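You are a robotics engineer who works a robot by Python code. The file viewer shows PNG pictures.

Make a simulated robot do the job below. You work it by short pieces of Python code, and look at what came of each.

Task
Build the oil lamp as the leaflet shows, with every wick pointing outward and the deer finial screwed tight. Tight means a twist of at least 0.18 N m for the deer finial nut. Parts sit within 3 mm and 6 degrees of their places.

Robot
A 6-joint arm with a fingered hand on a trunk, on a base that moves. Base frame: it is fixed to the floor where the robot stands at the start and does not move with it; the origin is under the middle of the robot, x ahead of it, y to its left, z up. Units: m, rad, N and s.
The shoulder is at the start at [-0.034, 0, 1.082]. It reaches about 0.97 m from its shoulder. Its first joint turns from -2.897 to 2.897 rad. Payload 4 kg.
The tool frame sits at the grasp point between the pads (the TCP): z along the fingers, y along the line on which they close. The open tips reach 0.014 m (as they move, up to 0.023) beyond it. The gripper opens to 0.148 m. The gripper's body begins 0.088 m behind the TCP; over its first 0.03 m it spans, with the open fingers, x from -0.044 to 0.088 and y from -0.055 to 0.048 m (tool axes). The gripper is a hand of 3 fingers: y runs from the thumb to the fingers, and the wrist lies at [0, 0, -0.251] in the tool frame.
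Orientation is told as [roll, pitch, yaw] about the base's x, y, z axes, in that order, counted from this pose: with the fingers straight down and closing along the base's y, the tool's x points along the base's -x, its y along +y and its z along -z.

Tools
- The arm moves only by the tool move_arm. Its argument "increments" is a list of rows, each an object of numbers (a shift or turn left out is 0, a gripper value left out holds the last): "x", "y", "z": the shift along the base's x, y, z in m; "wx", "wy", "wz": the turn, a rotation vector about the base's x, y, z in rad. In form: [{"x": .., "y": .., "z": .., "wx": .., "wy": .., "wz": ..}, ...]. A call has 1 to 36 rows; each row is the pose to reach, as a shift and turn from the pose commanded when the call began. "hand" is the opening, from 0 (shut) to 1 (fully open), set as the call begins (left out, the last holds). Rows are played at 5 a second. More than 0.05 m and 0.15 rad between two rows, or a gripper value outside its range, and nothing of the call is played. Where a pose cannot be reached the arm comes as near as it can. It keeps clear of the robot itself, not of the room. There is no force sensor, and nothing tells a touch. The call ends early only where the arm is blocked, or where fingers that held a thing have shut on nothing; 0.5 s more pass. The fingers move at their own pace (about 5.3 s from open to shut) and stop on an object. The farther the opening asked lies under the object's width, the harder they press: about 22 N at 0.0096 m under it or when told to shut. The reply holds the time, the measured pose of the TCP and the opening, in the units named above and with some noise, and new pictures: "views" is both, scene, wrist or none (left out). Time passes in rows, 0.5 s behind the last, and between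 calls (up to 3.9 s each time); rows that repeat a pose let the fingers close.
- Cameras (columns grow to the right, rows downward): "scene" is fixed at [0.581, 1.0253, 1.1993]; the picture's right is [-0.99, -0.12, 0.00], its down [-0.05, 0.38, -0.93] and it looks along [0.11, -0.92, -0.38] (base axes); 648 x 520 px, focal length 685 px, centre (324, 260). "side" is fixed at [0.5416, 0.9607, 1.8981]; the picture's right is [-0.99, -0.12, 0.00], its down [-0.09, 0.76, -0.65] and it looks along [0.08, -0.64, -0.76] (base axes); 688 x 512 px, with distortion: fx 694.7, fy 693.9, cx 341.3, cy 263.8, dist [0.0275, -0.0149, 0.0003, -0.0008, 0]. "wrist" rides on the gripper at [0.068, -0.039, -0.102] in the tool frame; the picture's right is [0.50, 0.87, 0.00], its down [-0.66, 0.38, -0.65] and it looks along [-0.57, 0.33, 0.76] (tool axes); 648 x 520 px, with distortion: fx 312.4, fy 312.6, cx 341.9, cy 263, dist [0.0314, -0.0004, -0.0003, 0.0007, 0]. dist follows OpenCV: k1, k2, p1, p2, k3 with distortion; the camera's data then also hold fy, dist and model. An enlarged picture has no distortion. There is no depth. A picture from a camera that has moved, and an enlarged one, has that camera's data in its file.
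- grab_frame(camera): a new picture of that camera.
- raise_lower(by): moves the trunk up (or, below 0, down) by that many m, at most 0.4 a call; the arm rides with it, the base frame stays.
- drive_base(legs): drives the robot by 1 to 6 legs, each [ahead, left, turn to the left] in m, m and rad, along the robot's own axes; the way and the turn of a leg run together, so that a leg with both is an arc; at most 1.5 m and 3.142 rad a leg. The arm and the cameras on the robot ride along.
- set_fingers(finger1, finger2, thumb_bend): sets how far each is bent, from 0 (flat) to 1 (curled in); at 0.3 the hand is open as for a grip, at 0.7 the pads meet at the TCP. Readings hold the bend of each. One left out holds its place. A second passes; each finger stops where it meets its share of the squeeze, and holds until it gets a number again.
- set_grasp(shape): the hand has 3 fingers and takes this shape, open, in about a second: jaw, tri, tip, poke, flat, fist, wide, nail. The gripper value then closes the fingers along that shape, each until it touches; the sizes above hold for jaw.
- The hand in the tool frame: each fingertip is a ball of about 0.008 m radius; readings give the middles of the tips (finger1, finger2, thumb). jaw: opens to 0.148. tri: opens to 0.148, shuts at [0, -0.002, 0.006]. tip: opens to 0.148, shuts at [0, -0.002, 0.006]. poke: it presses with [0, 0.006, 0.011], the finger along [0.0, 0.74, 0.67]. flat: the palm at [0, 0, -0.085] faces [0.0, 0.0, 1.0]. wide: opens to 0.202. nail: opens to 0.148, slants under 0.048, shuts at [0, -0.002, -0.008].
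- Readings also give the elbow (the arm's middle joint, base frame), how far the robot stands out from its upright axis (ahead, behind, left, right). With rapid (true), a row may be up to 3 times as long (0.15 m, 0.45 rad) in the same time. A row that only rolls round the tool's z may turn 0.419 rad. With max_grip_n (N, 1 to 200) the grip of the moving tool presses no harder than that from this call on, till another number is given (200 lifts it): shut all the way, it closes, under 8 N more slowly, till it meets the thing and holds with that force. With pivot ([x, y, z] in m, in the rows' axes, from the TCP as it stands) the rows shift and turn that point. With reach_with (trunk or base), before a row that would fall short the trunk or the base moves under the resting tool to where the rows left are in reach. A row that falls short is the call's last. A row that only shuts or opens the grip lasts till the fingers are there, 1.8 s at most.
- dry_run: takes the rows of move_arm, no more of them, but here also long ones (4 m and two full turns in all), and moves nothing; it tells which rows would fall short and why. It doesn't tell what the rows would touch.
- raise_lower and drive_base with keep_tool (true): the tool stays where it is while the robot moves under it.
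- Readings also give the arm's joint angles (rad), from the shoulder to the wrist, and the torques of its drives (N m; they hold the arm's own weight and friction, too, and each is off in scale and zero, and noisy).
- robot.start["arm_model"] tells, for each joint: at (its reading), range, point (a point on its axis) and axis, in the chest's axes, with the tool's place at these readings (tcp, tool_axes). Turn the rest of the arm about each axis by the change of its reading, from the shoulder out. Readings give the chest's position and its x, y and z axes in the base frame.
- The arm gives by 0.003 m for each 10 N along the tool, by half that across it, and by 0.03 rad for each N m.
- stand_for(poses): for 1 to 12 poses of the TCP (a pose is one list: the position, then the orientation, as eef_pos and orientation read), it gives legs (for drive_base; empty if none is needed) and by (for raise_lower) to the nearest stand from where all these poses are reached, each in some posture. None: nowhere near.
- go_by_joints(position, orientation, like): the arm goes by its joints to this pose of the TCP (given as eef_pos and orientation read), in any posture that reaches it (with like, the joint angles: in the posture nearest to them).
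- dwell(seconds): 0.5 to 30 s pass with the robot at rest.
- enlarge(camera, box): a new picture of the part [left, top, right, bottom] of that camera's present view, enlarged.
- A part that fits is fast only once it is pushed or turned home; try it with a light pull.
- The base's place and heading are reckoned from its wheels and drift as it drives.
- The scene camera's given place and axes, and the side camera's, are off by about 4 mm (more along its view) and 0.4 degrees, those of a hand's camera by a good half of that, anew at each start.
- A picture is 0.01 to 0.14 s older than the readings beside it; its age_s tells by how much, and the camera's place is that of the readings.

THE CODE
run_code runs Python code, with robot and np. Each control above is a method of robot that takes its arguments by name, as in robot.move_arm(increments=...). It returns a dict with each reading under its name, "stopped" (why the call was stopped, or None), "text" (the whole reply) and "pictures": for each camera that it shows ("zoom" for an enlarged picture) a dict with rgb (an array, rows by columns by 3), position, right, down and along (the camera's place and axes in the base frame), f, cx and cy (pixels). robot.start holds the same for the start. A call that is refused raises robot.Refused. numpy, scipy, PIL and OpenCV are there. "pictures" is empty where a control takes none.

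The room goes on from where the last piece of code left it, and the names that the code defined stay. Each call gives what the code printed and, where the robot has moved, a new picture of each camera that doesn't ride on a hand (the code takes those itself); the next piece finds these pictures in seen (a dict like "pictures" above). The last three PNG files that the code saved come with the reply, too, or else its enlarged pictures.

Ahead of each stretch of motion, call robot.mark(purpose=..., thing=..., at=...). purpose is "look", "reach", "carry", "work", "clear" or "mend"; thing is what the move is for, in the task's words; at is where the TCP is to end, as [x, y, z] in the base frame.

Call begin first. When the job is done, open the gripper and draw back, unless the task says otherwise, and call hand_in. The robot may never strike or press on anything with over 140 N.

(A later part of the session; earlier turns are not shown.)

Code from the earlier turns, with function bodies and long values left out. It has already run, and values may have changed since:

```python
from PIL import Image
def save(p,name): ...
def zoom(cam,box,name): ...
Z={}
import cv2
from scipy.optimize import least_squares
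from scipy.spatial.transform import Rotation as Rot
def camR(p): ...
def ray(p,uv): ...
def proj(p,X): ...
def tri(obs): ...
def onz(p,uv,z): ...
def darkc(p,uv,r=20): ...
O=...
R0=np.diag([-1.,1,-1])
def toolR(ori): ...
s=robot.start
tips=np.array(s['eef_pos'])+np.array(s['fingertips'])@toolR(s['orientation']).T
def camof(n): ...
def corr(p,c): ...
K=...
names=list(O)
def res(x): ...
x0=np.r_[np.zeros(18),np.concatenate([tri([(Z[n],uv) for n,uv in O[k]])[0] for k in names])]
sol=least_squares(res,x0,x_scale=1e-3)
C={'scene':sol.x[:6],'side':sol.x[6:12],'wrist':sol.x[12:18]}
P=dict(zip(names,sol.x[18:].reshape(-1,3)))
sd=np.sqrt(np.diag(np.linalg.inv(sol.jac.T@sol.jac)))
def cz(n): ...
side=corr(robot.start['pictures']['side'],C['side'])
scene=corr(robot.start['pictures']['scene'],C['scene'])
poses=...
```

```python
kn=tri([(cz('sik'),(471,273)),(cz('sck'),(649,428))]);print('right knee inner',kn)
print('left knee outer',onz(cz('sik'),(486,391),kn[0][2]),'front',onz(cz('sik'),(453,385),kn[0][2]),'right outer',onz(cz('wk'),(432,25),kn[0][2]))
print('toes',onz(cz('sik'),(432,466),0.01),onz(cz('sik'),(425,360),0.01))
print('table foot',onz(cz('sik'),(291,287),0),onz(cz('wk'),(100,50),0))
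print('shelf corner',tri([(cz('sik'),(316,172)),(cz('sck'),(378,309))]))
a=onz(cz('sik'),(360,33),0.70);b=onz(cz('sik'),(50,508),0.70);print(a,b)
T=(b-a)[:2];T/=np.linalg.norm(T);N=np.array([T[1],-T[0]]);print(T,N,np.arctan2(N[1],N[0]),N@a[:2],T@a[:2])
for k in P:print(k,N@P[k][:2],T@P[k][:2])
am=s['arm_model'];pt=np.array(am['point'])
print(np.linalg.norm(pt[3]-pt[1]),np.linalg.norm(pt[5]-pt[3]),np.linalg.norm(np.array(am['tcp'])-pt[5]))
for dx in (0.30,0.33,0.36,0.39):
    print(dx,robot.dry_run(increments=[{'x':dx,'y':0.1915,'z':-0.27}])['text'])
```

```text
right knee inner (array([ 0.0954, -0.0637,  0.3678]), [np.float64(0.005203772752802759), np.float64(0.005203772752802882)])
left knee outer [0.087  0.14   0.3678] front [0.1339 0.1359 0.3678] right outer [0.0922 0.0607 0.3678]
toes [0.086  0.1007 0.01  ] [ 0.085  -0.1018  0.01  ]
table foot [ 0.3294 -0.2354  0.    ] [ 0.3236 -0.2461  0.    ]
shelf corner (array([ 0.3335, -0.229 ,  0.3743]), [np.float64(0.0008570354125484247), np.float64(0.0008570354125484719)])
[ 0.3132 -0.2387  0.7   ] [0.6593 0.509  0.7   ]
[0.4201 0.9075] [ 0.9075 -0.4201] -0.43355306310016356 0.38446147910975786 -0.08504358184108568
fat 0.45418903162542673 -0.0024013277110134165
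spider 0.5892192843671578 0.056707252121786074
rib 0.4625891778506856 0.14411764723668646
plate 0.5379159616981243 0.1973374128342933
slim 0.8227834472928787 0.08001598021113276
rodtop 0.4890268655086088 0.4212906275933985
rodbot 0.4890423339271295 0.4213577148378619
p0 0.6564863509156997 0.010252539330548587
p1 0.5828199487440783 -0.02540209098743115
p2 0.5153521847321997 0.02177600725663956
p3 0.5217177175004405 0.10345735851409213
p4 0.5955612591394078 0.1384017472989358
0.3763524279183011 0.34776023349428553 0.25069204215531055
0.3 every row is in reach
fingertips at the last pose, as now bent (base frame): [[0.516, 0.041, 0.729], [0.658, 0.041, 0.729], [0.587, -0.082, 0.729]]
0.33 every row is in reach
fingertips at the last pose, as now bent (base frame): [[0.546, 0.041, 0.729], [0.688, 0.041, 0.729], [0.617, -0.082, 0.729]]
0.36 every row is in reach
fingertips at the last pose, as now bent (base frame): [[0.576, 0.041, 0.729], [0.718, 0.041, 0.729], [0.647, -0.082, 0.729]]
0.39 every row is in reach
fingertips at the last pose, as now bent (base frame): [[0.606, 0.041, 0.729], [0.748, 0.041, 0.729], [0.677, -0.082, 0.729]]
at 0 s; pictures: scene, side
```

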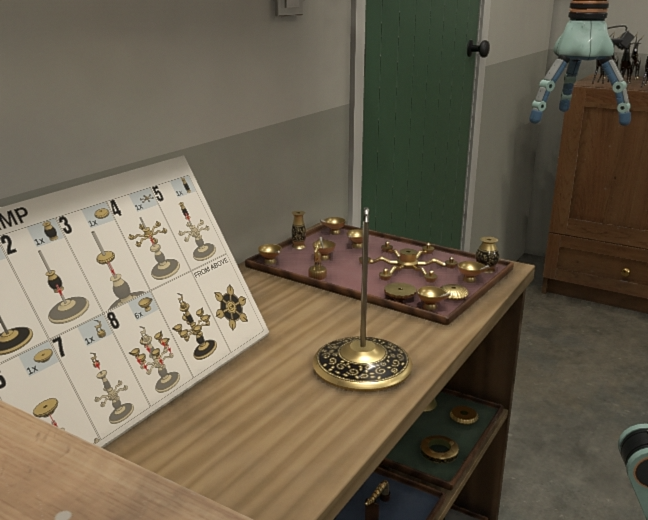

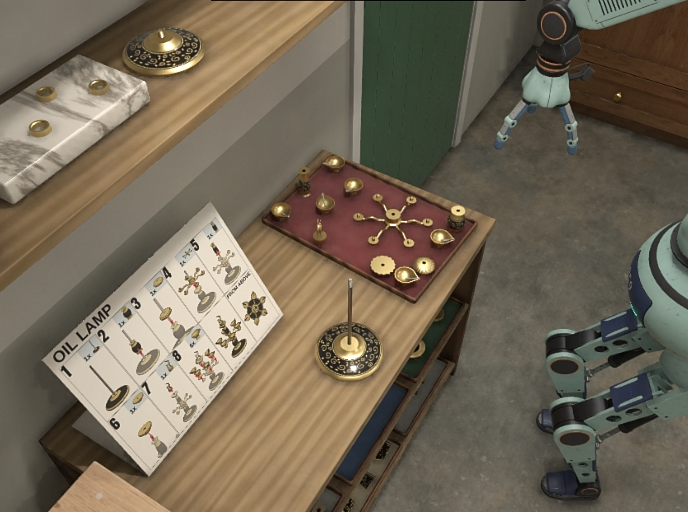

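```python
for dx,dz in ((0.40,-0.27),(0.42,-0.27),(0.45,-0.27),(0.48,-0.27),(0.52,-0.27),(0.40,-0.45),(0.44,-0.45),(0.48,-0.45),(0.35,-0.6),(0.40,-0.6),(0.40,0.0),(0.37,0.0),(0.37,0.05)):
    print(dx,dz,robot.dry_run(increments=[{'x':dx,'y':0.1915,'z':dz}])['text'].split('fingertips')[0])
AX=np.array(am['axis']);PT=np.array(am['point']);Q0=np.array(am['at']);RNG=np.array(am['range'])
TA=np.array(am['tool_axes']).T
def fk(q):
    p=np.array(am['tcp']);R=TA.copy()
    for i in range(6,-1,-1):
        if i==2: continue
        Ri=Rot.from_rotvec(AX[i]/np.linalg.norm(AX[i])*(q[i]-Q0[i])).as_matrix()
        p=PT[i]+Ri@(p-PT[i]);R=Ri@R
    return p,R
def ik(p,R,cp,cR,q0):
    pc=cR.T@(np.array(p)-cp);Rc=cR.T@R
    idx=[0,1,3,4,5,6]
    def f(x):
        q=np.zeros(7);q[idx]=x;a,B=fk(q)
        return np.r_[a-pc,0.3*Rot.from_matrix(B@Rc.T).as_rotvec()]
    so=least_squares(f,np.array(q0)[idx],method='lm');q=np.zeros(7);q[idx]=so.x
    return q,np.linalg.norm(so.fun)
cp0=np.array(s['chest position']);cR0=np.array(s['chest axes']).T
print(ik(s['eef_pos'],toolR(s['orientation']),cp0,cR0,Q0))
```

```text
0.4 -0.27 would fall short: row 1 (row 1: the arm is stretched; short by 0.005 m and 0.0 rad; the last pose is in reach with the trunk moved by 0.05 m; with reach_with the robot looks for a place from which the rows are in reach)

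0.42 -0.27 would fall short: row 1 (row 1: the arm is stretched; short by 0.028 m and 0.0 rad; no clear posture reaches the last pose from here; it does with the base 0.1 m ahead and 0.0 to the left; it does with the tool turned by [0.367, -0.367, 0.0] rad about the base axes; with reach_with the robot looks for a place from which the rows are in reach)

0.45 -0.27 would fall short: row 1 (row 1: the arm is stretched; short by 0.063 m and 0.0 rad; no clear posture reaches the last pose from here; it does with the base 0.1 m ahead and 0.0 to the left and the trunk moved by -0.15; it does with the tool turned by [0.0, -0.524, 0.0] rad about the base axes; with reach_with the robot looks for a place from which the rows are in reach)

0.48 -0.27 would fall short: row 1 (row 1: the arm is stretched; short by 0.096 m and 0.0 rad; no clear posture reaches the last pose from here; it does with the base 0.2 m ahead and 0.0 to the left; with reach_with the robot looks for a place from which the rows are in reach)

0.52 -0.27 would fall short: row 1 (row 1: the arm is stretched; short by 0.142 m and 0.0 rad; no clear posture reaches the last pose from here; it does with the base 0.2 m ahead and 0.0 to the left; with reach_with the robot looks for a place from which the rows are in reach)

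0.4 -0.45 would fall short: row 1 (row 1: the arm is stretched; short by 0.058 m and 0.0 rad; the last pose is in reach with the trunk moved by -0.2 m; with reach_with the robot looks for a place from which the rows are in reach)

0.44 -0.45 would fall short: row 1 (row 1: the arm is stretched; short by 0.102 m and 0.0 rad; no clear posture reaches the last pose from here; it does with the base 0.1 m ahead and 0.0 to the left and the trunk moved by -0.15; with reach_with the robot looks for a place from which the rows are in reach)

0.48 -0.45 would fall short: row 1 (row 1: the arm is stretched; short by 0.145 m and 0.0 rad; no clear posture reaches the last pose from here; it does with the base 0.2 m ahead and 0.0 to the left; with reach_with the robot looks for a place from which the rows are in reach)

0.35 -0.6 would fall short: row 1 (row 1: the arm is stretched; short by 0.084 m and 0.0 rad; the last pose is in reach with the trunk moved by -0.15 m; with reach_with the robot looks for a place from which the rows are in reach)

0.4 -0.6 would fall short: row 1 (row 1: the arm is stretched; short by 0.132 m and 0.0 rad; no clear posture reaches the last pose from here; it does with the base 0.2 m ahead and 0.0 to the left; with reach_with the robot looks for a place from which the rows are in reach)

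0.4 0.0 would fall short: row 1 (row 1: the arm is stretched; short by 0.021 m and 0.0 rad; the last pose is in reach with the trunk moved by 0.05 m; with reach_with the robot looks for a place from which the rows are in reach)

0.37 0.0 every row is in reach

0.37 0.05 every row is in reach

(array([ 0.5863, -0.0145,  0.    ,  2.1429,  0.1179,  0.8775, -2.2253]), np.float64(1.2285907264813263e-16))
at 0 s; pictures: scene, side
```

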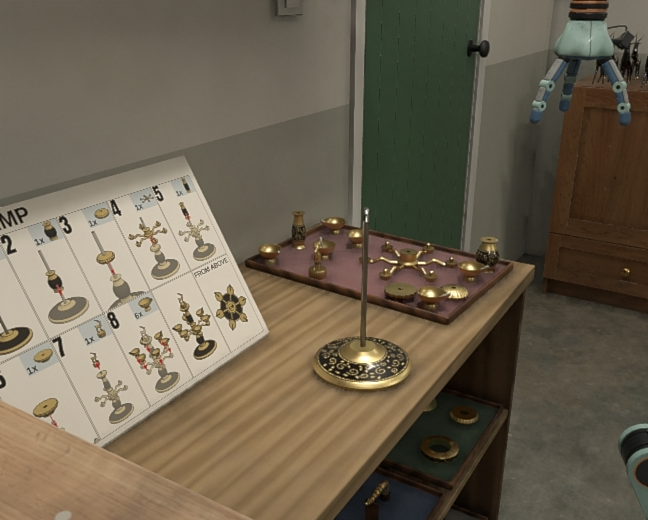

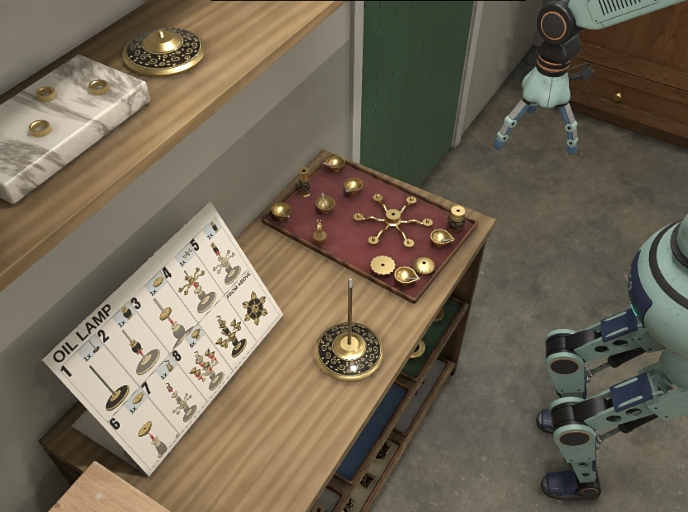

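```python
def prof(p,axis_xy,pts):
    # silhouette points -> (r,z) in the vertical plane through the axis, square to the view
    o=np.array(p['position']);n=np.r_[np.array(axis_xy)-o[:2],0];n/=np.linalg.norm(n);t=np.array([n[1],-n[0],0]);out=[]
    for uv in pts:
        _,d=ray(p,uv);X=o+d*((np.r_[axis_xy,0]-o)@n)/(d@n);out.append(((X-np.r_[axis_xy,0])@t,X[2]))
    return np.array(out)
print('fat',prof(cz('sc3'),P['fat'][:2],[(451,68),(557,71),(466,88),(540,90),(423,172),(568,176),(538,235),(543,252),(489,69),(517,69)]))
print('rib',prof(cz('sc3'),P['rib'][:2],[(382,388),(378,400),(277,356),(307,356)]))
print('spider',prof(cz('sc2'),P['spider'][:2],[(355,218),(463,220),(361,235),(456,237),(360,268),(455,270),(344,280),(469,282),(344,300),(468,302)]))
print('plate',prof(cz('sc2'),P['plate'][:2],[(265,441),(460,446),(265,455),(459,459),(317,495),(408,497)]))
print('slim',prof(cz('sc1'),P['slim'][:2],[(279,77),(362,76),(292,98),(350,98),(279,200),(367,198),(287,262),(359,260),(280,280),(367,277)]))
print('pin3',prof(cz('sc2'),P['p3'][:2],[(533,341),(560,341),(532,364),(558,364),(504,364),(585,365),(522,395),(565,396)]))
print('rod',prof(cz('scb'),P['rodtop'][:2],[(321,40),(335.5,40),(320,68),(334,68),(312,380),(326,380),(287,383),(351,384),(191,425),(444,430),(192,437)]))
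BW={'A':[('sc3',(396,225)),('si3',(471,206))],'B':[('sc3',(158,380)),('si3',(271,422))],'C':[('sc1',(151,289)),('si1',(148,301))],'D':[('sc1',(474,264)),('si1',(373,270))],'E':[('sc2',(112,112)),('si1',(518,175))],'F':[('sc1',(539,121)),('si1',(427,59))]}
WK={'A':[('sc3',(503,230)),('si3',(552,220))],'B':[('sc3',(274,391)),('si3',(353,443))],'C':[('sc1',(203,310)),('si1',(186,339))],'D':[('sc1',(452,225)),('si1',(359,222))],'E':[('sc2',(56,129)),('si1',(481,209))],'F':[('sc1',(456,121)),('si1',(364,67))]}
for k in BW:
    X,e=tri([(cz(n),uv) for n,uv in BW[k]]);W,e2=tri([(cz(n),uv) for n,uv in WK[k]]);P['b'+k]=X;P['w'+k]=W
    print(k,X,W,np.round(np.array([e[0],e2[0]])*1000,1),np.linalg.norm((W-X)[:2]),np.degrees(np.arctan2(*(W-X)[1::-1])),N@X[:2],T@X[:2])
P['deer'],e=tri([(cz('sc1'),(435,411)),(cz('si1'),(344,436))]);print('deer',P['deer'],e)
print(prof(cz('sc1'),P['deer'][:2],[(379,416),(491,415),(380,456),(490,455),(424,239),(451,246)]))
print('bowl',prof(cz('sc1'),P['bC'][:2],[(80,289),(221,289),(84,305),(98,330),(124,352),(114,368),(190,368),(181,352)]))
```

```text
fat [[-0.0158  0.7657]
 [ 0.0162  0.7675]
 [-0.0107  0.7595]
 [ 0.0117  0.7609]
 [-0.0215  0.7303]
 [ 0.0226  0.7333]
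 [ 0.0154  0.7126]
 [ 0.0174  0.707 ]
 [-0.0043  0.7664]
 [ 0.0041  0.7671]]
rib [[ 0.0259  0.7156]
 [ 0.0251  0.7117]
 [-0.0042  0.7229]
 [ 0.0042  0.7237]]
spider [[-0.017   0.7346]
 [ 0.017   0.7356]
 [-0.0149  0.7289]
 [ 0.0151  0.7297]
 [-0.0147  0.7176]
 [ 0.0154  0.7184]
 [-0.0197  0.7132]
 [ 0.02    0.7145]
 [-0.0194  0.7063]
 [ 0.02    0.7076]]
plate [[-0.0275  0.7223]
 [ 0.0278  0.7237]
 [-0.0274  0.7179]
 [ 0.0277  0.7197]
 [-0.0121  0.7061]
 [ 0.0138  0.707 ]]
slim [[-0.0139  0.7796]
 [ 0.0141  0.7796]
 [-0.0096  0.7721]
 [ 0.0099  0.7719]
 [-0.0147  0.7357]
 [ 0.0153  0.736 ]
 [-0.0123  0.7132]
 [ 0.0123  0.7135]
 [-0.0148  0.7066]
 [ 0.015   0.7072]]
pin3 [[-0.0038  0.7243]
 [ 0.0042  0.7249]
 [-0.0037  0.7168]
 [ 0.0041  0.7173]
 [-0.012   0.7162]
 [ 0.0121  0.7176]
 [-0.0061  0.7064]
 [ 0.0068  0.707 ]]
rod [[-0.0032  0.9321]
 [ 0.0042  0.9322]
 [-0.0034  0.917 ]
 [ 0.0038  0.9171]
 [-0.004   0.7347]
 [ 0.0037  0.735 ]
 [-0.0178  0.7324]
 [ 0.0176  0.733 ]
 [-0.0715  0.7037]
 [ 0.0701  0.7057]
 [-0.071   0.6959]]
A [ 0.4471 -0.1357  0.7362] [ 0.4156 -0.1299  0.7383] [0.9 0.2] 0.032040393763313524 169.4615924065256 0.46273723405223416 0.06464089390815886
B [ 0.521  -0.0136  0.7362] [ 0.4897 -0.005   0.7384] [0.4 0.1] 0.03241131740177974 164.62426023276703 0.47846194864335234 0.20656154778929853
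C [ 0.8222 -0.1815  0.7358] [ 0.8002 -0.1556  0.7395] [0.3 0.1] 0.03399314538017424 130.39715898835874 0.8224082070570492 0.18071815160323523
D [ 0.7212 -0.2123  0.7373] [ 0.7317 -0.2406  0.7401] [0.1 0. ] 0.030215277644987663 -69.67107069357712 0.743697775429919 0.11033042310734609
E [ 0.6602 -0.287   0.7349] [ 0.6759 -0.2577  0.7385] [1.  0.1] 0.03320854042323607 61.82032199642574 0.7196733579255182 0.016899634752868774
F [ 0.7149 -0.3639  0.7361] [ 0.7439 -0.3507  0.7395] [0.3 0.3] 0.03188820812063572 24.512603801206133 0.8016237127648559 -0.029938682380957267
deer [ 0.7222 -0.1178  0.7244] [np.float64(6.930799505795662e-05), np.float64(6.930799505798214e-05)]
[[-0.017   0.7228]
 [ 0.0172  0.723 ]
 [-0.0168  0.7095]
 [ 0.0169  0.7097]
 [-0.003   0.7803]
 [ 0.0051  0.778 ]]
bowl [[-0.0224  0.7366]
 [ 0.0227  0.7351]
 [-0.0213  0.731 ]
 [-0.0172  0.7223]
 [-0.0091  0.7144]
 [-0.0125  0.7089]
 [ 0.012   0.7081]
 [ 0.0093  0.7137]]
at 0 s; pictures: none, as the robot has not moved
```

```python
def Rz(a): return Rot.from_euler('z',a).as_matrix()
def chest_at(x,y,h,dz=0): return np.array([x,y,dz])+Rz(h)@cp0,Rz(h)@cR0
targets={'fat':[*P['fat'][:2],0.74],'rib':[*P['rib'][:2],0.725],'rib+':[*P['rib'][:2],0.83],'spider':[*P['spider'][:2],0.735],'slim':[*P['slim'][:2],0.75],'plate':[*P['plate'][:2],0.725],'deer':[*P['deer'][:2],0.725],
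'A':[*P['bA'][:2],0.74],'B':[*P['bB'][:2],0.74],'C':[*P['bC'][:2],0.74],'F':[*P['bF'][:2],0.74],'rodlo':[*P['rodtop'][:2],0.765],'rodmid':[*P['rodtop'][:2],0.85],'rodhi':[*P['rodtop'][:2],1.0]}
def evalstand(n,t,h,dz=0,yaw=0):
    xy=n*N+t*T;cp,cR=chest_at(*xy,h,dz);print('stand',xy,h,dz)
    for k,p in targets.items():
        pc=cR.T@(np.array(p)-cp);q1=-np.arctan2(pc[1],pc[0])
        q=Q0.copy();q[0]=q1;q[4]=0;q[6]=Q0[6]-(q1-Q0[0])
        for z in np.linspace(1.0,p[2],6): q,e=ik([p[0],p[1],z],toolR([0,0,yaw+h]),cp,cR,q)
        print('  %-7s'%k,np.round(q,2),round(e,4))
evalstand(0.175,0.2,-0.4336)
evalstand(0.175,0.2,-0.4336,-0.1)
evalstand(0.19,0.30,-0.4336,0)
evalstand(0.175,-0.1,0.0,0)
```

```text
stand [0.2428 0.108 ] -0.4336 0
  fat     [ 0.56  0.62  0.    2.24  0.54  0.17 -2.66] 0.0
  rib     [ 0.17  0.61  0.    2.37 -1.4  -0.03 -0.33] 0.0
  rib+    [ 0.18  0.28  0.    2.42  0.1   0.28 -1.84] 0.0
  spider  [ 0.3   0.71  0.    1.91  0.14  0.37 -2.  ] 0.0
  slim    [ 0.17  1.16  0.    0.77  0.03  1.06 -1.76] 0.0
  plate   [ 0.01  0.65  0.    2.15  0.01  0.17 -1.58] 0.0
  deer    [ 0.01  0.86  0.    1.53  0.    0.59 -1.58] 0.0
  A       [ 0.39  0.59  0.    2.31  0.62  0.11 -2.58] 0.0
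  B       [-0.02  0.57  0.    2.35 -0.05  0.06 -1.5 ] 0.0
  C       [ 0.03  1.13  0.    0.86  0.01  0.99 -1.6 ] 0.0
  F       [ 0.33  1.22  0.    0.68  0.06  1.09 -1.93] 0.0
  rodlo   [-0.56  0.58  0.    2.13 -0.3   0.3  -0.73] 0.0
  rodmid  [-0.58  0.37  0.    2.14 -0.19  0.49 -0.83] 0.0
  rodhi   [-0.61  0.08  0.    2.03 -0.12  0.9  -0.89] 0.0
stand [0.2428 0.108 ] -0.4336 -0.1
  fat     [ 0.58  0.34  0.    2.27  0.23  0.4  -2.36] 0.0
  rib     [ 0.17  0.3   0.    2.42  0.11  0.26 -1.85] 0.0
  rib+    [ 0.18  0.    0.    2.38  0.05  0.6  -1.8 ] 0.0
  spider  [ 0.31  0.48  0.    1.94  0.1   0.56 -1.96] 0.0
  slim    [ 0.18  0.99  0.    0.81  0.03  1.18 -1.76] 0.0
  plate   [ 0.01  0.39  0.    2.2   0.    0.39 -1.58] 0.0
  deer    [ 0.01  0.67  0.    1.57  0.    0.74 -1.58] 0.0
  A       [ 0.41  0.29  0.    2.35  0.19  0.35 -2.15] 0.0
  B       [-0.02  0.26  0.    2.39 -0.01  0.33 -1.54] 0.0
  C       [ 0.03  1.62  0.   -0.48  0.    1.84 -1.6 ] 0.0
  F       [ 0.34  1.05  0.    0.74  0.06  1.2  -1.93] 0.0
  rodlo   [-0.58  0.34  0.    2.14 -0.18  0.53 -0.84] 0.0
  rodmid  [-0.6   0.16  0.    2.09 -0.14  0.76 -0.88] 0.0
  rodhi   [-0.64 -0.03  0.    1.86 -0.11  1.18 -0.9 ] 0.0
stand [0.2985 0.1924] -0.4336 0
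  fat     [ 0.78  0.69  0.    2.07  0.41  0.29 -2.74] 0.0
  rib     [ 0.46  0.64  0.    2.32  1.06  0.08 -3.08] 0.0
  rib+    [ 0.48  0.32  0.    2.37  0.24  0.32 -2.27] 0.0
  spider  [ 0.5   0.76  0.    1.81  0.19  0.44 -2.24] 0.0
  slim    [ 0.32  1.21  0.    0.66  0.06  1.12 -1.91] 0.0
  plate   [ 0.26  0.66  0.    2.16  0.24  0.18 -2.06] 0.0
  deer    [ 0.18  0.85  0.    1.55  0.06  0.57 -1.8 ] 0.0
  A       [ 0.64  0.64  0.    2.2   0.51  0.2  -2.7 ] 0.0
  B       [ 0.27  0.57  0.    2.36  0.7   0.07 -2.54] 0.0
  C       [ 0.18  1.11  0.    0.89  0.03  0.97 -1.76] 0.0
  F       [ 0.47  1.45  0.    0.21  0.08  1.33 -2.05] 0.0046
  rodlo   [-0.34  0.51  0.    2.32 -0.34  0.17 -0.9 ] 0.0
  rodmid  [-0.36  0.27  0.    2.33 -0.15  0.39 -1.08] 0.0
  rodhi   [-0.38 -0.07  0.    2.21 -0.08  0.85 -1.14] 0.0
stand [ 0.1168 -0.1643] 0.0 0
  fat     [ 0.09  0.57  0.    2.37  0.36  0.04 -2.01] 0.0
  rib     [-0.24  0.67  0.    2.11 -0.19  0.21 -1.15] 0.0
  rib+    [-0.25  0.4   0.    2.15 -0.1   0.43 -1.23] 0.0
  spider  [ 0.07  0.71  0.    1.88  0.03  0.38 -1.66] 0.0
  slim    [ 0.15  1.23  0.    0.61  0.03  1.14 -1.73] 0.0
  plate   [-0.23  0.77  0.    1.78 -0.09  0.43 -1.26] 0.0
  deer    [-0.07  1.03  0.    1.13 -0.02  0.82 -1.49] 0.0
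  A       [-0.08  0.59  0.    2.26 -0.1   0.13 -1.4 ] 0.0
  B       [-0.33  0.69  0.    1.94 -0.15  0.36 -1.11] 0.0
  C       [ 0.02  1.43  0.    0.21  0.    1.31 -1.59] 0.0156
  F       [ 0.3   1.07  0.    1.    0.06  0.91 -1.91] 0.0
  rodlo   [-0.56  0.96  0.    1.19 -0.12  0.85 -0.94] 0.0
  rodmid  [-0.57  0.82  0.    1.21 -0.11  0.98 -0.94] 0.0
  rodhi   [-0.6   0.66  0.    1.07 -0.1   1.28 -0.95] 0.0
at 0 s; pictures: none, as the robot has not moved
```

```python
print('bench floor line',onz(cz('wk'),(365,485),0),onz(cz('wk'),(515,421),0))
robot.mark(purpose='reach',thing='the fat vase (leaflet step 2)',at=[0.42,-0.19,0.924])
r=robot.raise_lower(by=-0.08);print(r['text']);last=r
Z['sik2']=zoom('side',[400,200,688,512],'a.png')
Z['sck2']=zoom('scene',[380,250,648,520],'b.png')
Z['w4']=zoom('wrist',[60,130,500,520],'c.png')
```

```text
bench floor line [0.8478 0.8843 0.    ] [0.4807 1.0526 0.    ]
time_s: 1.6
eef_pos: [0.2876, -0.1924, 0.9254]
orientation: [-0.001, -0.001, -0.001]
gripper_width: 0.1478
shape: jaw
bend: [0.3, 0.3, 0.3]
fingertips: [[0.0702, 0.0408, 0.0062], [-0.0718, 0.0411, 0.0061], [0.0002, -0.0819, 0.0056]]
joint angles: [0.592, -0.026, 0.0, 2.136, 0.143, 0.874, -2.244]
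joint torques: [-0.58, -8.85, -0.18, -4.66, -0.13, -0.05, 0.0]
elbow: [0.057, -0.017, 1.37]
trunk travel left (down, up): [-0.154, 0.163]
robot x, y, heading: [0.0029, 0.0029, 0.006]
stands out: [0.37, 0.315, 0.355, 0.283]
chest position: [-0.0677, -0.0005, 1.0117]
chest axes: [[0.9808, 0.0, -0.1948], [0.0, 1.0, 0.0001], [0.1948, -0.0001, 0.9808]]
at 2 s; pictures: scene, side, a.png, b.png, c.png
```

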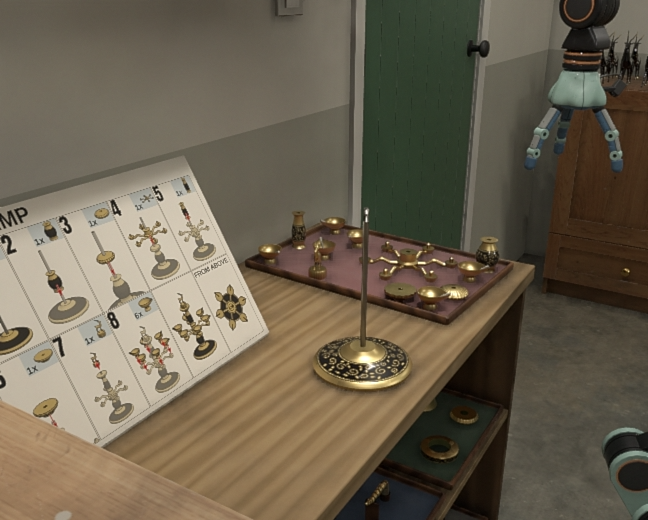

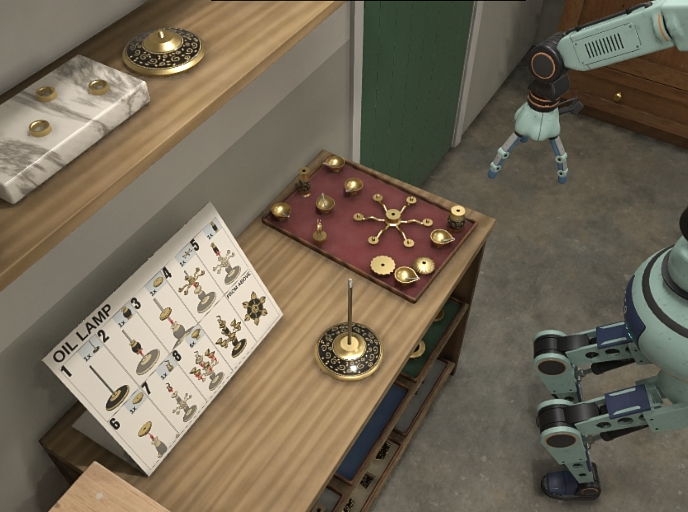

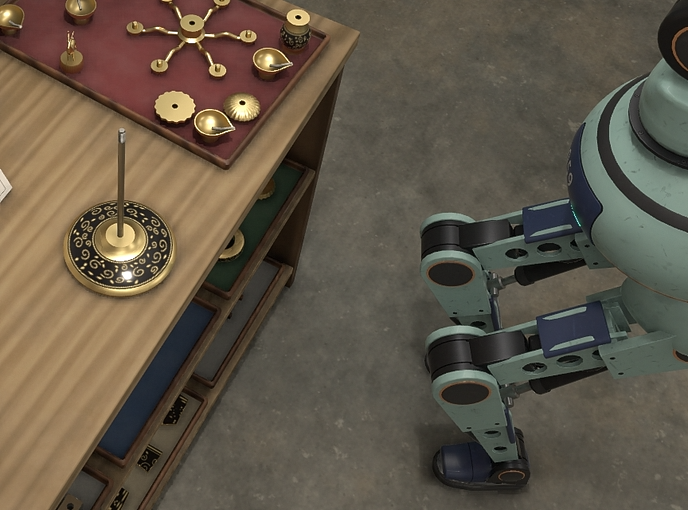

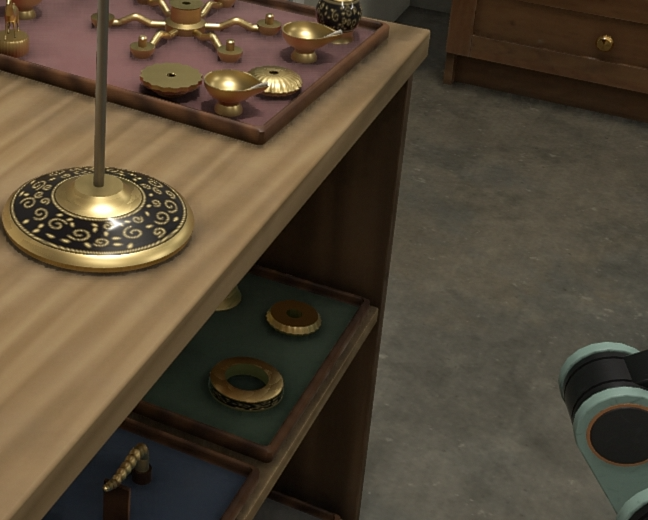

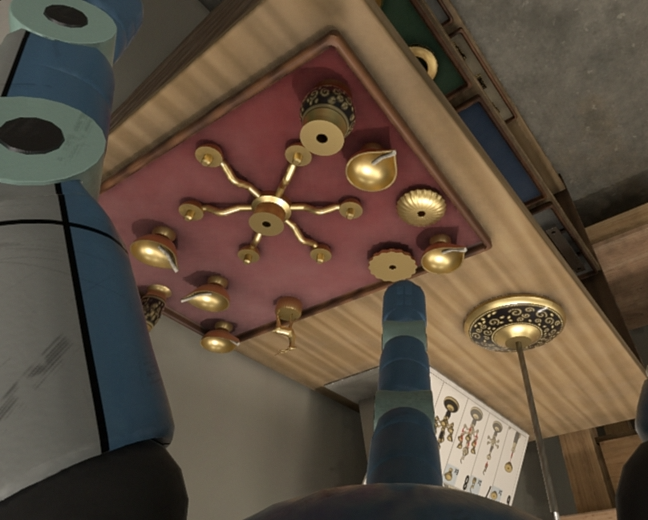

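```python
kn=tri([(cz('sik2'),(451,274)),(cz('sck2'),(622,435))]);print('right knee inner',kn,'front',onz(cz('sik2'),(421,270),kn[0][2]),onz(cz('sik2'),(431,390),kn[0][2]))
cp0=np.array(last['chest position']);cR0=np.array(last['chest axes']).T
evalstand(0.18,0.19,-0.4336)
def projfull(p,X):
    c=(np.asarray(X,float)-p['position'])@camR(p);x,y=c[0]/c[2],c[1]/c[2]
    if 'dist' in p and p['dist'] is not None:
        k1,k2,p1,p2,k3=p['dist'];r2=x*x+y*y;g=1+k1*r2+k2*r2*r2
        x,y=x*g+2*p1*x*y+p2*(r2+2*x*x),y*g+p1*(r2+2*y*y)+2*p2*x*y
    return np.array([p['cx']+p['f']*x,p['cy']+p.get('fy',p['f'])*y])
SZ={'scene':(648,520),'side':(688,512),'wrist':(648,520)}
def zat(cam,X,mag=6,name=None,full=None):
    if full is None: full=robot.grab_frame(camera=cam)['pictures'][cam] if cam=='wrist' else robot.start['pictures'][cam]
    uv=projfull(corr(full,C[cam]),X);W,H=SZ[cam];w,h=W/mag,H/mag
    l=min(max(uv[0]-w/2,0),W-w);t=min(max(uv[1]-h/2,0),H-h)
    p=robot.enlarge(camera=cam,box=[int(round(l)),int(round(t)),int(round(l+w)),int(round(t+h))])['pictures']['zoom'];p['cam']=cam
    if name: save(p,name)
    return p
def mosaic(ims,name,cols=3,scale=1.0):
    ims=[np.asarray(i['rgb'] if isinstance(i,dict) else i).astype(np.uint8) for i in ims]
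    H=max(i.shape[0] for i in ims);W=max(i.shape[1] for i in ims);rows=(len(ims)+cols-1)//cols
    M=np.zeros((rows*H,cols*W,3),np.uint8)
    for k,i in enumerate(ims): M[k//cols*H:k//cols*H+i.shape[0],k%cols*W:k%cols*W+i.shape[1]]=i
    if scale!=1: M=cv2.resize(M,None,fx=scale,fy=scale,interpolation=cv2.INTER_AREA)
    Image.fromarray(M).save(name)
for k in ('fat','spider','rib','plate'):
    n='wB'+k;Z[n]=zat('wrist',P[k],5);uv=proj(cz(n),P[k]);c,sz=darkc(Z[n],uv,35);print(k,uv,c,sz);O[k].append((n,c))
Z['wBrodtop']=zat('wrist',P['rodtop'],6);print(proj(cz('wBrodtop'),P['rodtop']))
Z['wBrodbot']=zat('wrist',P['rodbot'],6);print(proj(cz('wBrodbot'),P['rodbot']))
mosaic([Z['wB'+k] for k in ('fat','spider','rodtop','rodbot')],'a.png',2)
print(robot.grab_frame(camera='wrist')['text'])
```

```text
right knee inner (array([ 0.1216, -0.0634,  0.3584]), [np.float64(0.0025105565189967555), np.float64(0.002510556518996691)]) front [ 0.1658 -0.0645  0.3584] [0.164  0.1426 0.3584]
stand [0.2432 0.0968] -0.4336 0
  fat     [ 0.56  0.37  0.    2.29  0.32  0.33 -2.43] 0.0
  rib     [ 0.14  0.34  0.    2.42  0.15  0.19 -1.85] 0.0
  rib+    [ 0.15  0.03  0.    2.4   0.06  0.52 -1.77] 0.0
  spider  [ 0.29  0.5   0.    1.95  0.12  0.5  -1.96] 0.0
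  slim    [ 0.16  0.99  0.    0.83  0.03  1.13 -1.74] 0.0
  plate   [-0.02  0.42  0.    2.19 -0.01  0.33 -1.54] 0.0
  deer    [-0.01  0.68  0.    1.57 -0.    0.7  -1.56] 0.0
  A       [ 0.37  0.33  0.    2.36  0.26  0.28 -2.19] 0.0
  B       [-0.05  0.31  0.    2.39 -0.04  0.25 -1.48] 0.0
  C       [ 0.01  0.96  0.    0.91  0.    1.08 -1.59] 0.0
  F       [ 0.33  1.58  0.   -0.35  0.06  1.73 -1.88] 0.0
  rodlo   [-0.6   0.38  0.    2.13 -0.24  0.48 -0.77] 0.0
  rodmid  [-0.62  0.2   0.    2.09 -0.18  0.7  -0.82] 0.0
  rodhi   [-0.67 -0.02  0.    1.89 -0.13  1.12 -0.85] 0.0
fat [321.9034 258.9429] (np.float64(321.9343434343434), np.float64(260.07070707070704)) (np.int64(43), np.int64(35))
spider [321.9428 262.0737] (np.float64(322.3253234750462), np.float64(263.0351201478743)) (np.int64(33), np.int64(21))
rib [323.7683 259.2244] (np.float64(325.3996247654784), np.float64(258.5534709193246)) (np.int64(31), np.int64(22))
plate [322.5244 262.9348] (np.float64(324.0652818991098), np.float64(262.3560830860534)) (np.int64(27), np.int64(17))
[319.9883 583.3681]
[326.4445 258.7686]
taken
at 2 s; pictures: a.png
```

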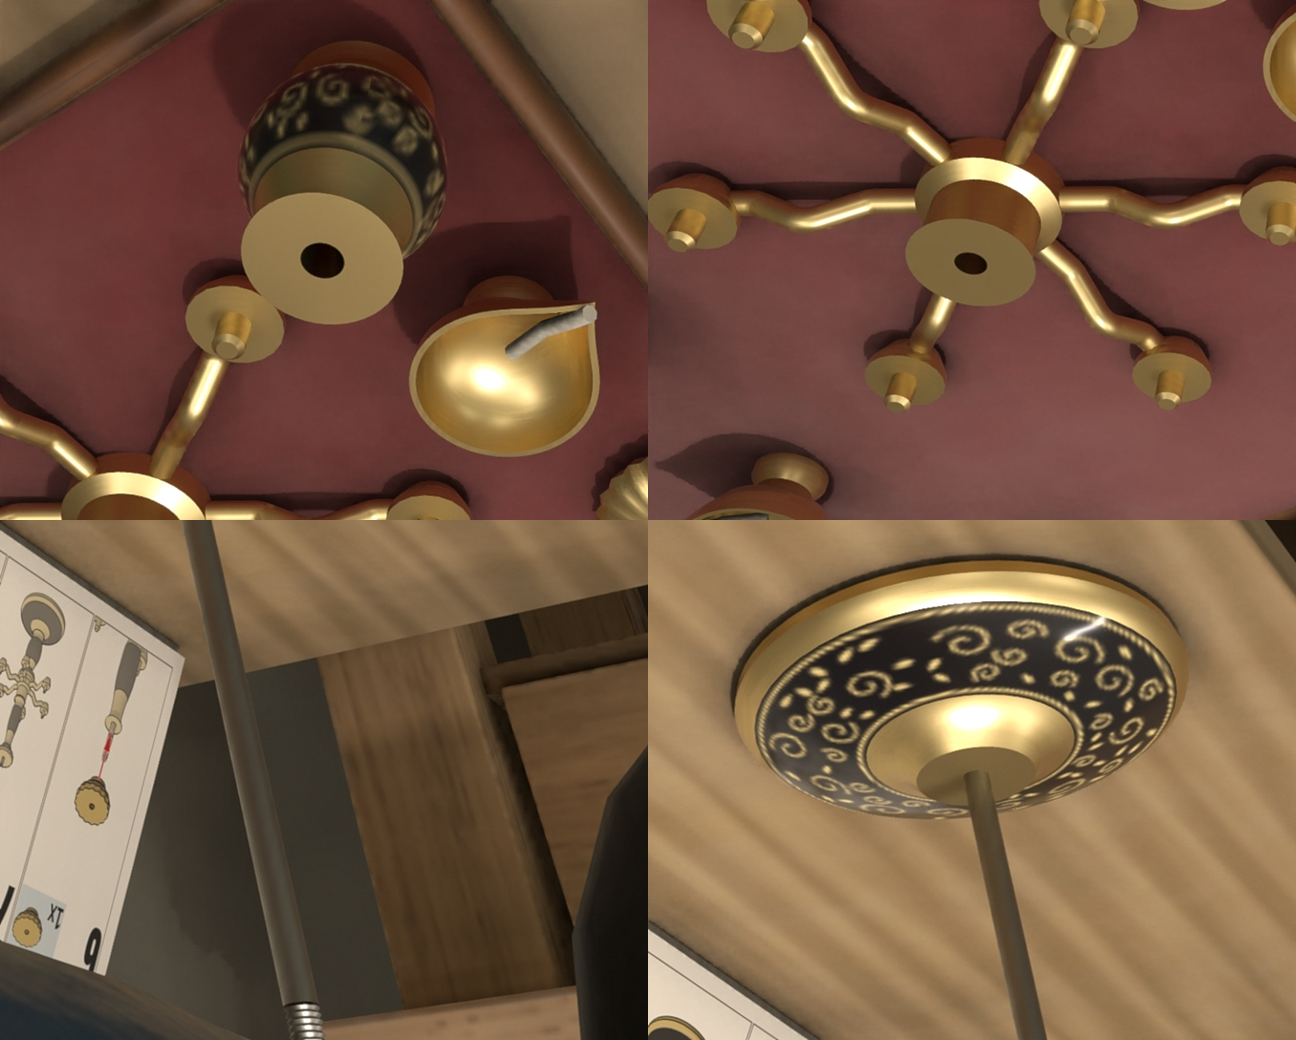

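```python
from scipy.spatial.transform import Slerp
CMD={'p':np.array(last['eef_pos'],float),'R':toolR([0,0,0])}
LOG=[]
def plan(wps,v=0.2,acc=0.45,blend=0.05,L=0.33):
    ps=[CMD['p']]+[np.array(w[0],float) for w in wps];Rs=[CMD['R']]
    for w in wps: Rs.append(Rs[-1] if w[1] is None else w[1])
    vs=[w[2] if len(w)>2 else v for w in wps];n=len(wps)
    sl=Slerp(np.arange(n+1),Rot.from_matrix(np.array(Rs)))
    S=np.linspace(0,n,200*n+1);ps=np.array(ps)
    Pp=np.stack([np.interp(S,np.arange(n+1),ps[:,i]) for i in range(3)],1)
    ln=np.linalg.norm(np.diff(ps,axis=0),axis=1)+1e-9
    for i in range(1,n):
        b=blend[i-1] if hasattr(blend,'__len__') else blend
        b=min(b,ln[i-1]*(0.5 if i>1 else 0.9),ln[i]*(0.5 if i<n-1 else 0.9))
        if b<1e-5: continue
        a0,a1=b/ln[i-1],b/ln[i];A=ps[i]+(ps[i-1]-ps[i])*a0;B=ps[i]+(ps[i+1]-ps[i])*a1
        m=(S>i-a0)&(S<i+a1);t=np.interp(S[m],[i-a0,i,i+a1],[0,.5,1])[:,None]
        Pp[m]=(1-t)**2*A+2*t*(1-t)*ps[i]+t*t*B
    RR=sl(S);ds=np.maximum(np.linalg.norm(np.diff(Pp,axis=0),axis=1),L*(RR[1:]*RR[:-1].inv()).magnitude())+1e-9
    vm=np.array([vs[min(int(x),n-1)] for x in S]);vm[0]=vm[-1]=0
    for i in range(len(ds)): vm[i+1]=min(vm[i+1],np.sqrt(vm[i]**2+2*acc*ds[i]))
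    for i in range(len(ds)-1,-1,-1): vm[i]=min(vm[i],np.sqrt(vm[i+1]**2+2*acc*ds[i]))
    tt=np.r_[0,np.cumsum(2*ds/(vm[1:]+vm[:-1]))];k=max(1,int(np.ceil(tt[-1]/0.2)))
    ts=np.linspace(0,tt[-1],k+1)[1:];ss=np.clip(np.interp(ts,tt,S),0,n)
    return np.stack([np.interp(ss,S,Pp[:,i]) for i in range(3)],1),sl(ss).as_matrix()
def rows_of(pp,RR):
    out=[]
    for p,R in zip(pp,RR):
        d=p-CMD['p'];w=Rot.from_matrix(R@CMD['R'].T).as_rotvec()
        out.append(dict(zip(('x','y','z','wx','wy','wz'),map(float,np.r_[d,w]))))
    return out
def pose(r=None):
    r=r or last;return np.array(r['eef_pos'],float),toolR(r['orientation'])
def report(r):
    p,R=pose(r)
    print('t',r['time_s'],'stopped',r['stopped'],'pos',p,'err mm',np.round((p-CMD['p'])*1e3,2),'rot mrad',np.round(Rot.from_matrix(R@CMD['R'].T).as_rotvec()*1e3,1),'w',r['gripper_width'],'bend',r['bend'])
    print('   tips',r['fingertips'],'q',r['joint angles'],'tau',r['joint torques'])
def play(pp,RR,**kw):
    global last
    r=robot.move_arm(increments=rows_of(pp,RR),**kw);last=r
    CMD['p'],CMD['R']=np.array(pp[-1]),np.array(RR[-1]);LOG.append((CMD['p'].copy(),CMD['R'].copy(),{k:v for k,v in r.items() if k!='pictures'}));report(r)
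    if r['stopped']: print(r['text'])
    return r
def go(wps,v=0.2,acc=0.45,blend=0.05,L=0.33,**kw):
    pp,RR=plan(wps,v,acc,blend,L);d=robot.dry_run(increments=rows_of(pp,RR))['text']
    assert 'every row is in reach' in d,d
    return play(pp,RR,**kw)
def joints_along(pp,RR):
    q=np.array(last['joint angles']);cp=np.array(last['chest position']);cR=np.array(last['chest axes']).T;out=[]
    for p,R in zip(pp,RR): q,e=ik(p,R,cp,cR,q);out.append(np.r_[q,e])
    return np.array(out)
def fingers(**kw):
    global last
    last=robot.set_fingers(**kw);LOG.append((CMD['p'].copy(),CMD['R'].copy(),dict(last)));report(last);return last
def lean(az,th):
    az,th=np.radians([az,th]);return Rz(az)@Rot.from_euler('y',-th).as_matrix()@Rz(-np.pi/2)@R0
Rf=lean(15,25);print(Rf, Rf.T@[0,0,1])
cf=np.array([0,0.012,0.0125])
belly=np.r_[P['fat'][:2],0.733]
gp=belly-Rf@cf
pp,RR=plan([(gp+[0,0,0.065],Rf)]);print(len(pp));print(np.round(joints_along(pp,RR),2))
robot.mark(purpose='reach',thing='the fat vase (leaflet step 2)',at=list(map(float,gp)))
r=go([(gp+[0,0,0.065],Rf)],hand=0.43)
```

```text
[[-0.2588  0.8754  0.4082]
 [ 0.9659  0.2346  0.1094]
 [-0.      0.4226 -0.9063]] [-0.      0.4226 -0.9063]
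14
[[ 0.59 -0.02  0.    2.13  0.15  0.87 -2.23  0.  ]
 [ 0.6   0.    0.    2.13  0.19  0.85 -2.19  0.  ]
 [ 0.61  0.04  0.    2.13  0.25  0.82 -2.14  0.  ]
 [ 0.62  0.07  0.    2.12  0.32  0.79 -2.09  0.  ]
 [ 0.63  0.1   0.    2.13  0.39  0.76 -2.04  0.  ]
 [ 0.63  0.13  0.    2.13  0.46  0.72 -2.    0.  ]
 [ 0.64  0.15  0.    2.13  0.54  0.69 -1.97  0.  ]
 [ 0.64  0.18  0.    2.14  0.63  0.65 -1.94  0.  ]
 [ 0.64  0.21  0.    2.15  0.72  0.61 -1.92  0.  ]
 [ 0.63  0.24  0.    2.16  0.83  0.57 -1.91  0.  ]
 [ 0.63  0.27  0.    2.17  0.95  0.53 -1.91  0.  ]
 [ 0.62  0.29  0.    2.17  1.08  0.49 -1.93  0.  ]
 [ 0.61  0.31  0.    2.18  1.18  0.47 -1.95  0.  ]
 [ 0.61  0.32  0.    2.18  1.21  0.47 -1.96  0.  ]]
t 4.6 stopped None pos [ 0.3947 -0.1973  0.8037] err mm [-0.85 -0.13 -0.56] rot mrad [ 1.3  2.8 -0. ] w 0.0633 bend [0.53, 0.53, 0.52]
   tips [[0.0339, 0.0192, 0.006], [-0.0345, 0.0199, 0.0064], [-0.0006, -0.0397, 0.0062]] q [0.613, 0.319, 0.0, 2.18, 1.203, 0.468, -1.946] tau [0.59, -13.48, -0.39, -3.44, 0.24, 0.25, -0.04]
at 5 s; pictures: scene, side
```

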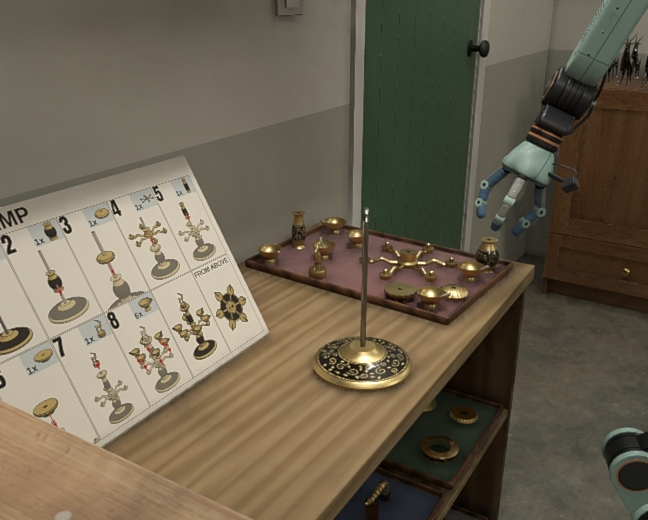

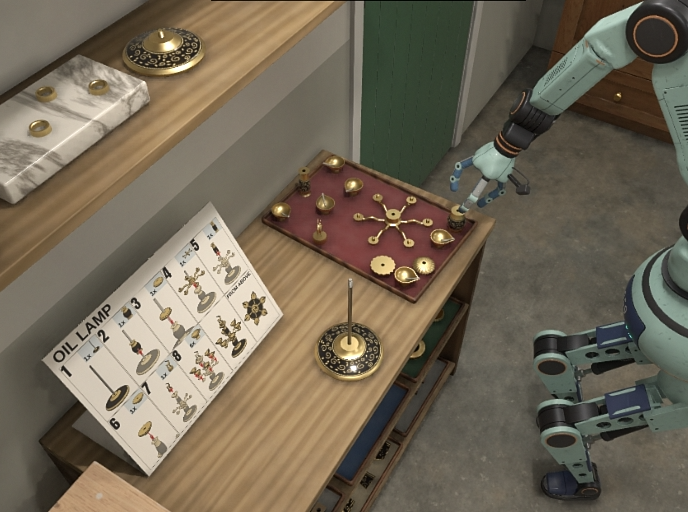

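```python
def wfull(name=None):
    p=robot.grab_frame(camera='wrist')['pictures']['wrist'];p['cam']='wrist'
    if name: save(p,name)
    return p
def tipsw(r=None):
    r=r or last;p,R=pose(r);return p+np.array(r['fingertips'])@R.T
def cc(p): return corr(p,C[p['cam']])
def draw(p,pts=(),curves=(),col=(0,255,0),im=None):
    im=np.ascontiguousarray(np.asarray(p['rgb']).astype(np.uint8)).copy() if im is None else im;q=cc(p)
    for X in pts:
        uv=proj(q,X);cv2.circle(im,tuple(np.round(uv*16).astype(int)),32,col,-1,cv2.LINE_AA,4)
    for cu in curves:
        uv=proj(q,cu)
        for a in uv: cv2.circle(im,tuple(np.round(a*16).astype(int)),8,col,-1,cv2.LINE_AA,4)
    return im
def circ(c,r,n=(0,0,1),m=48):
    n=np.array(n,float);n/=np.linalg.norm(n);a=np.cross(n,[0,1,0.01]);a/=np.linalg.norm(a);b=np.cross(n,a);t=np.linspace(0,2*np.pi,m,endpoint=False)[:,None]
    return np.array(c)+r*(np.cos(t)*a+np.sin(t)*b)
def balls(p,r=None): return [circ(t,0.008,t-p['position'],24) for t in tipsw(r)]
wf=wfull()
Z['scC']=zat('scene',pose()[0]+[-0.01,0,0.02],4);Z['siC']=zat('side',pose()[0]+[-0.01,0,0.02],5)
for k in ('fat','spider'):
    n='wC'+k;Z[n]=zat('wrist',P[k],4,full=wf);uv=proj(cz(n),P[k]);print(k,uv)
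stC=last
mosaic([wf,draw(Z['wCfat'],[P['fat']],[circ(P['fat'],.016)]),draw(Z['scC'],[],balls(Z['scC'])),draw(Z['siC'],[],balls(Z['siC']))],'a.png',2)
```

```text
fat [322.7199 257.2575]
spider [326.1484 259.6439]
at 5 s; pictures: a.png
```

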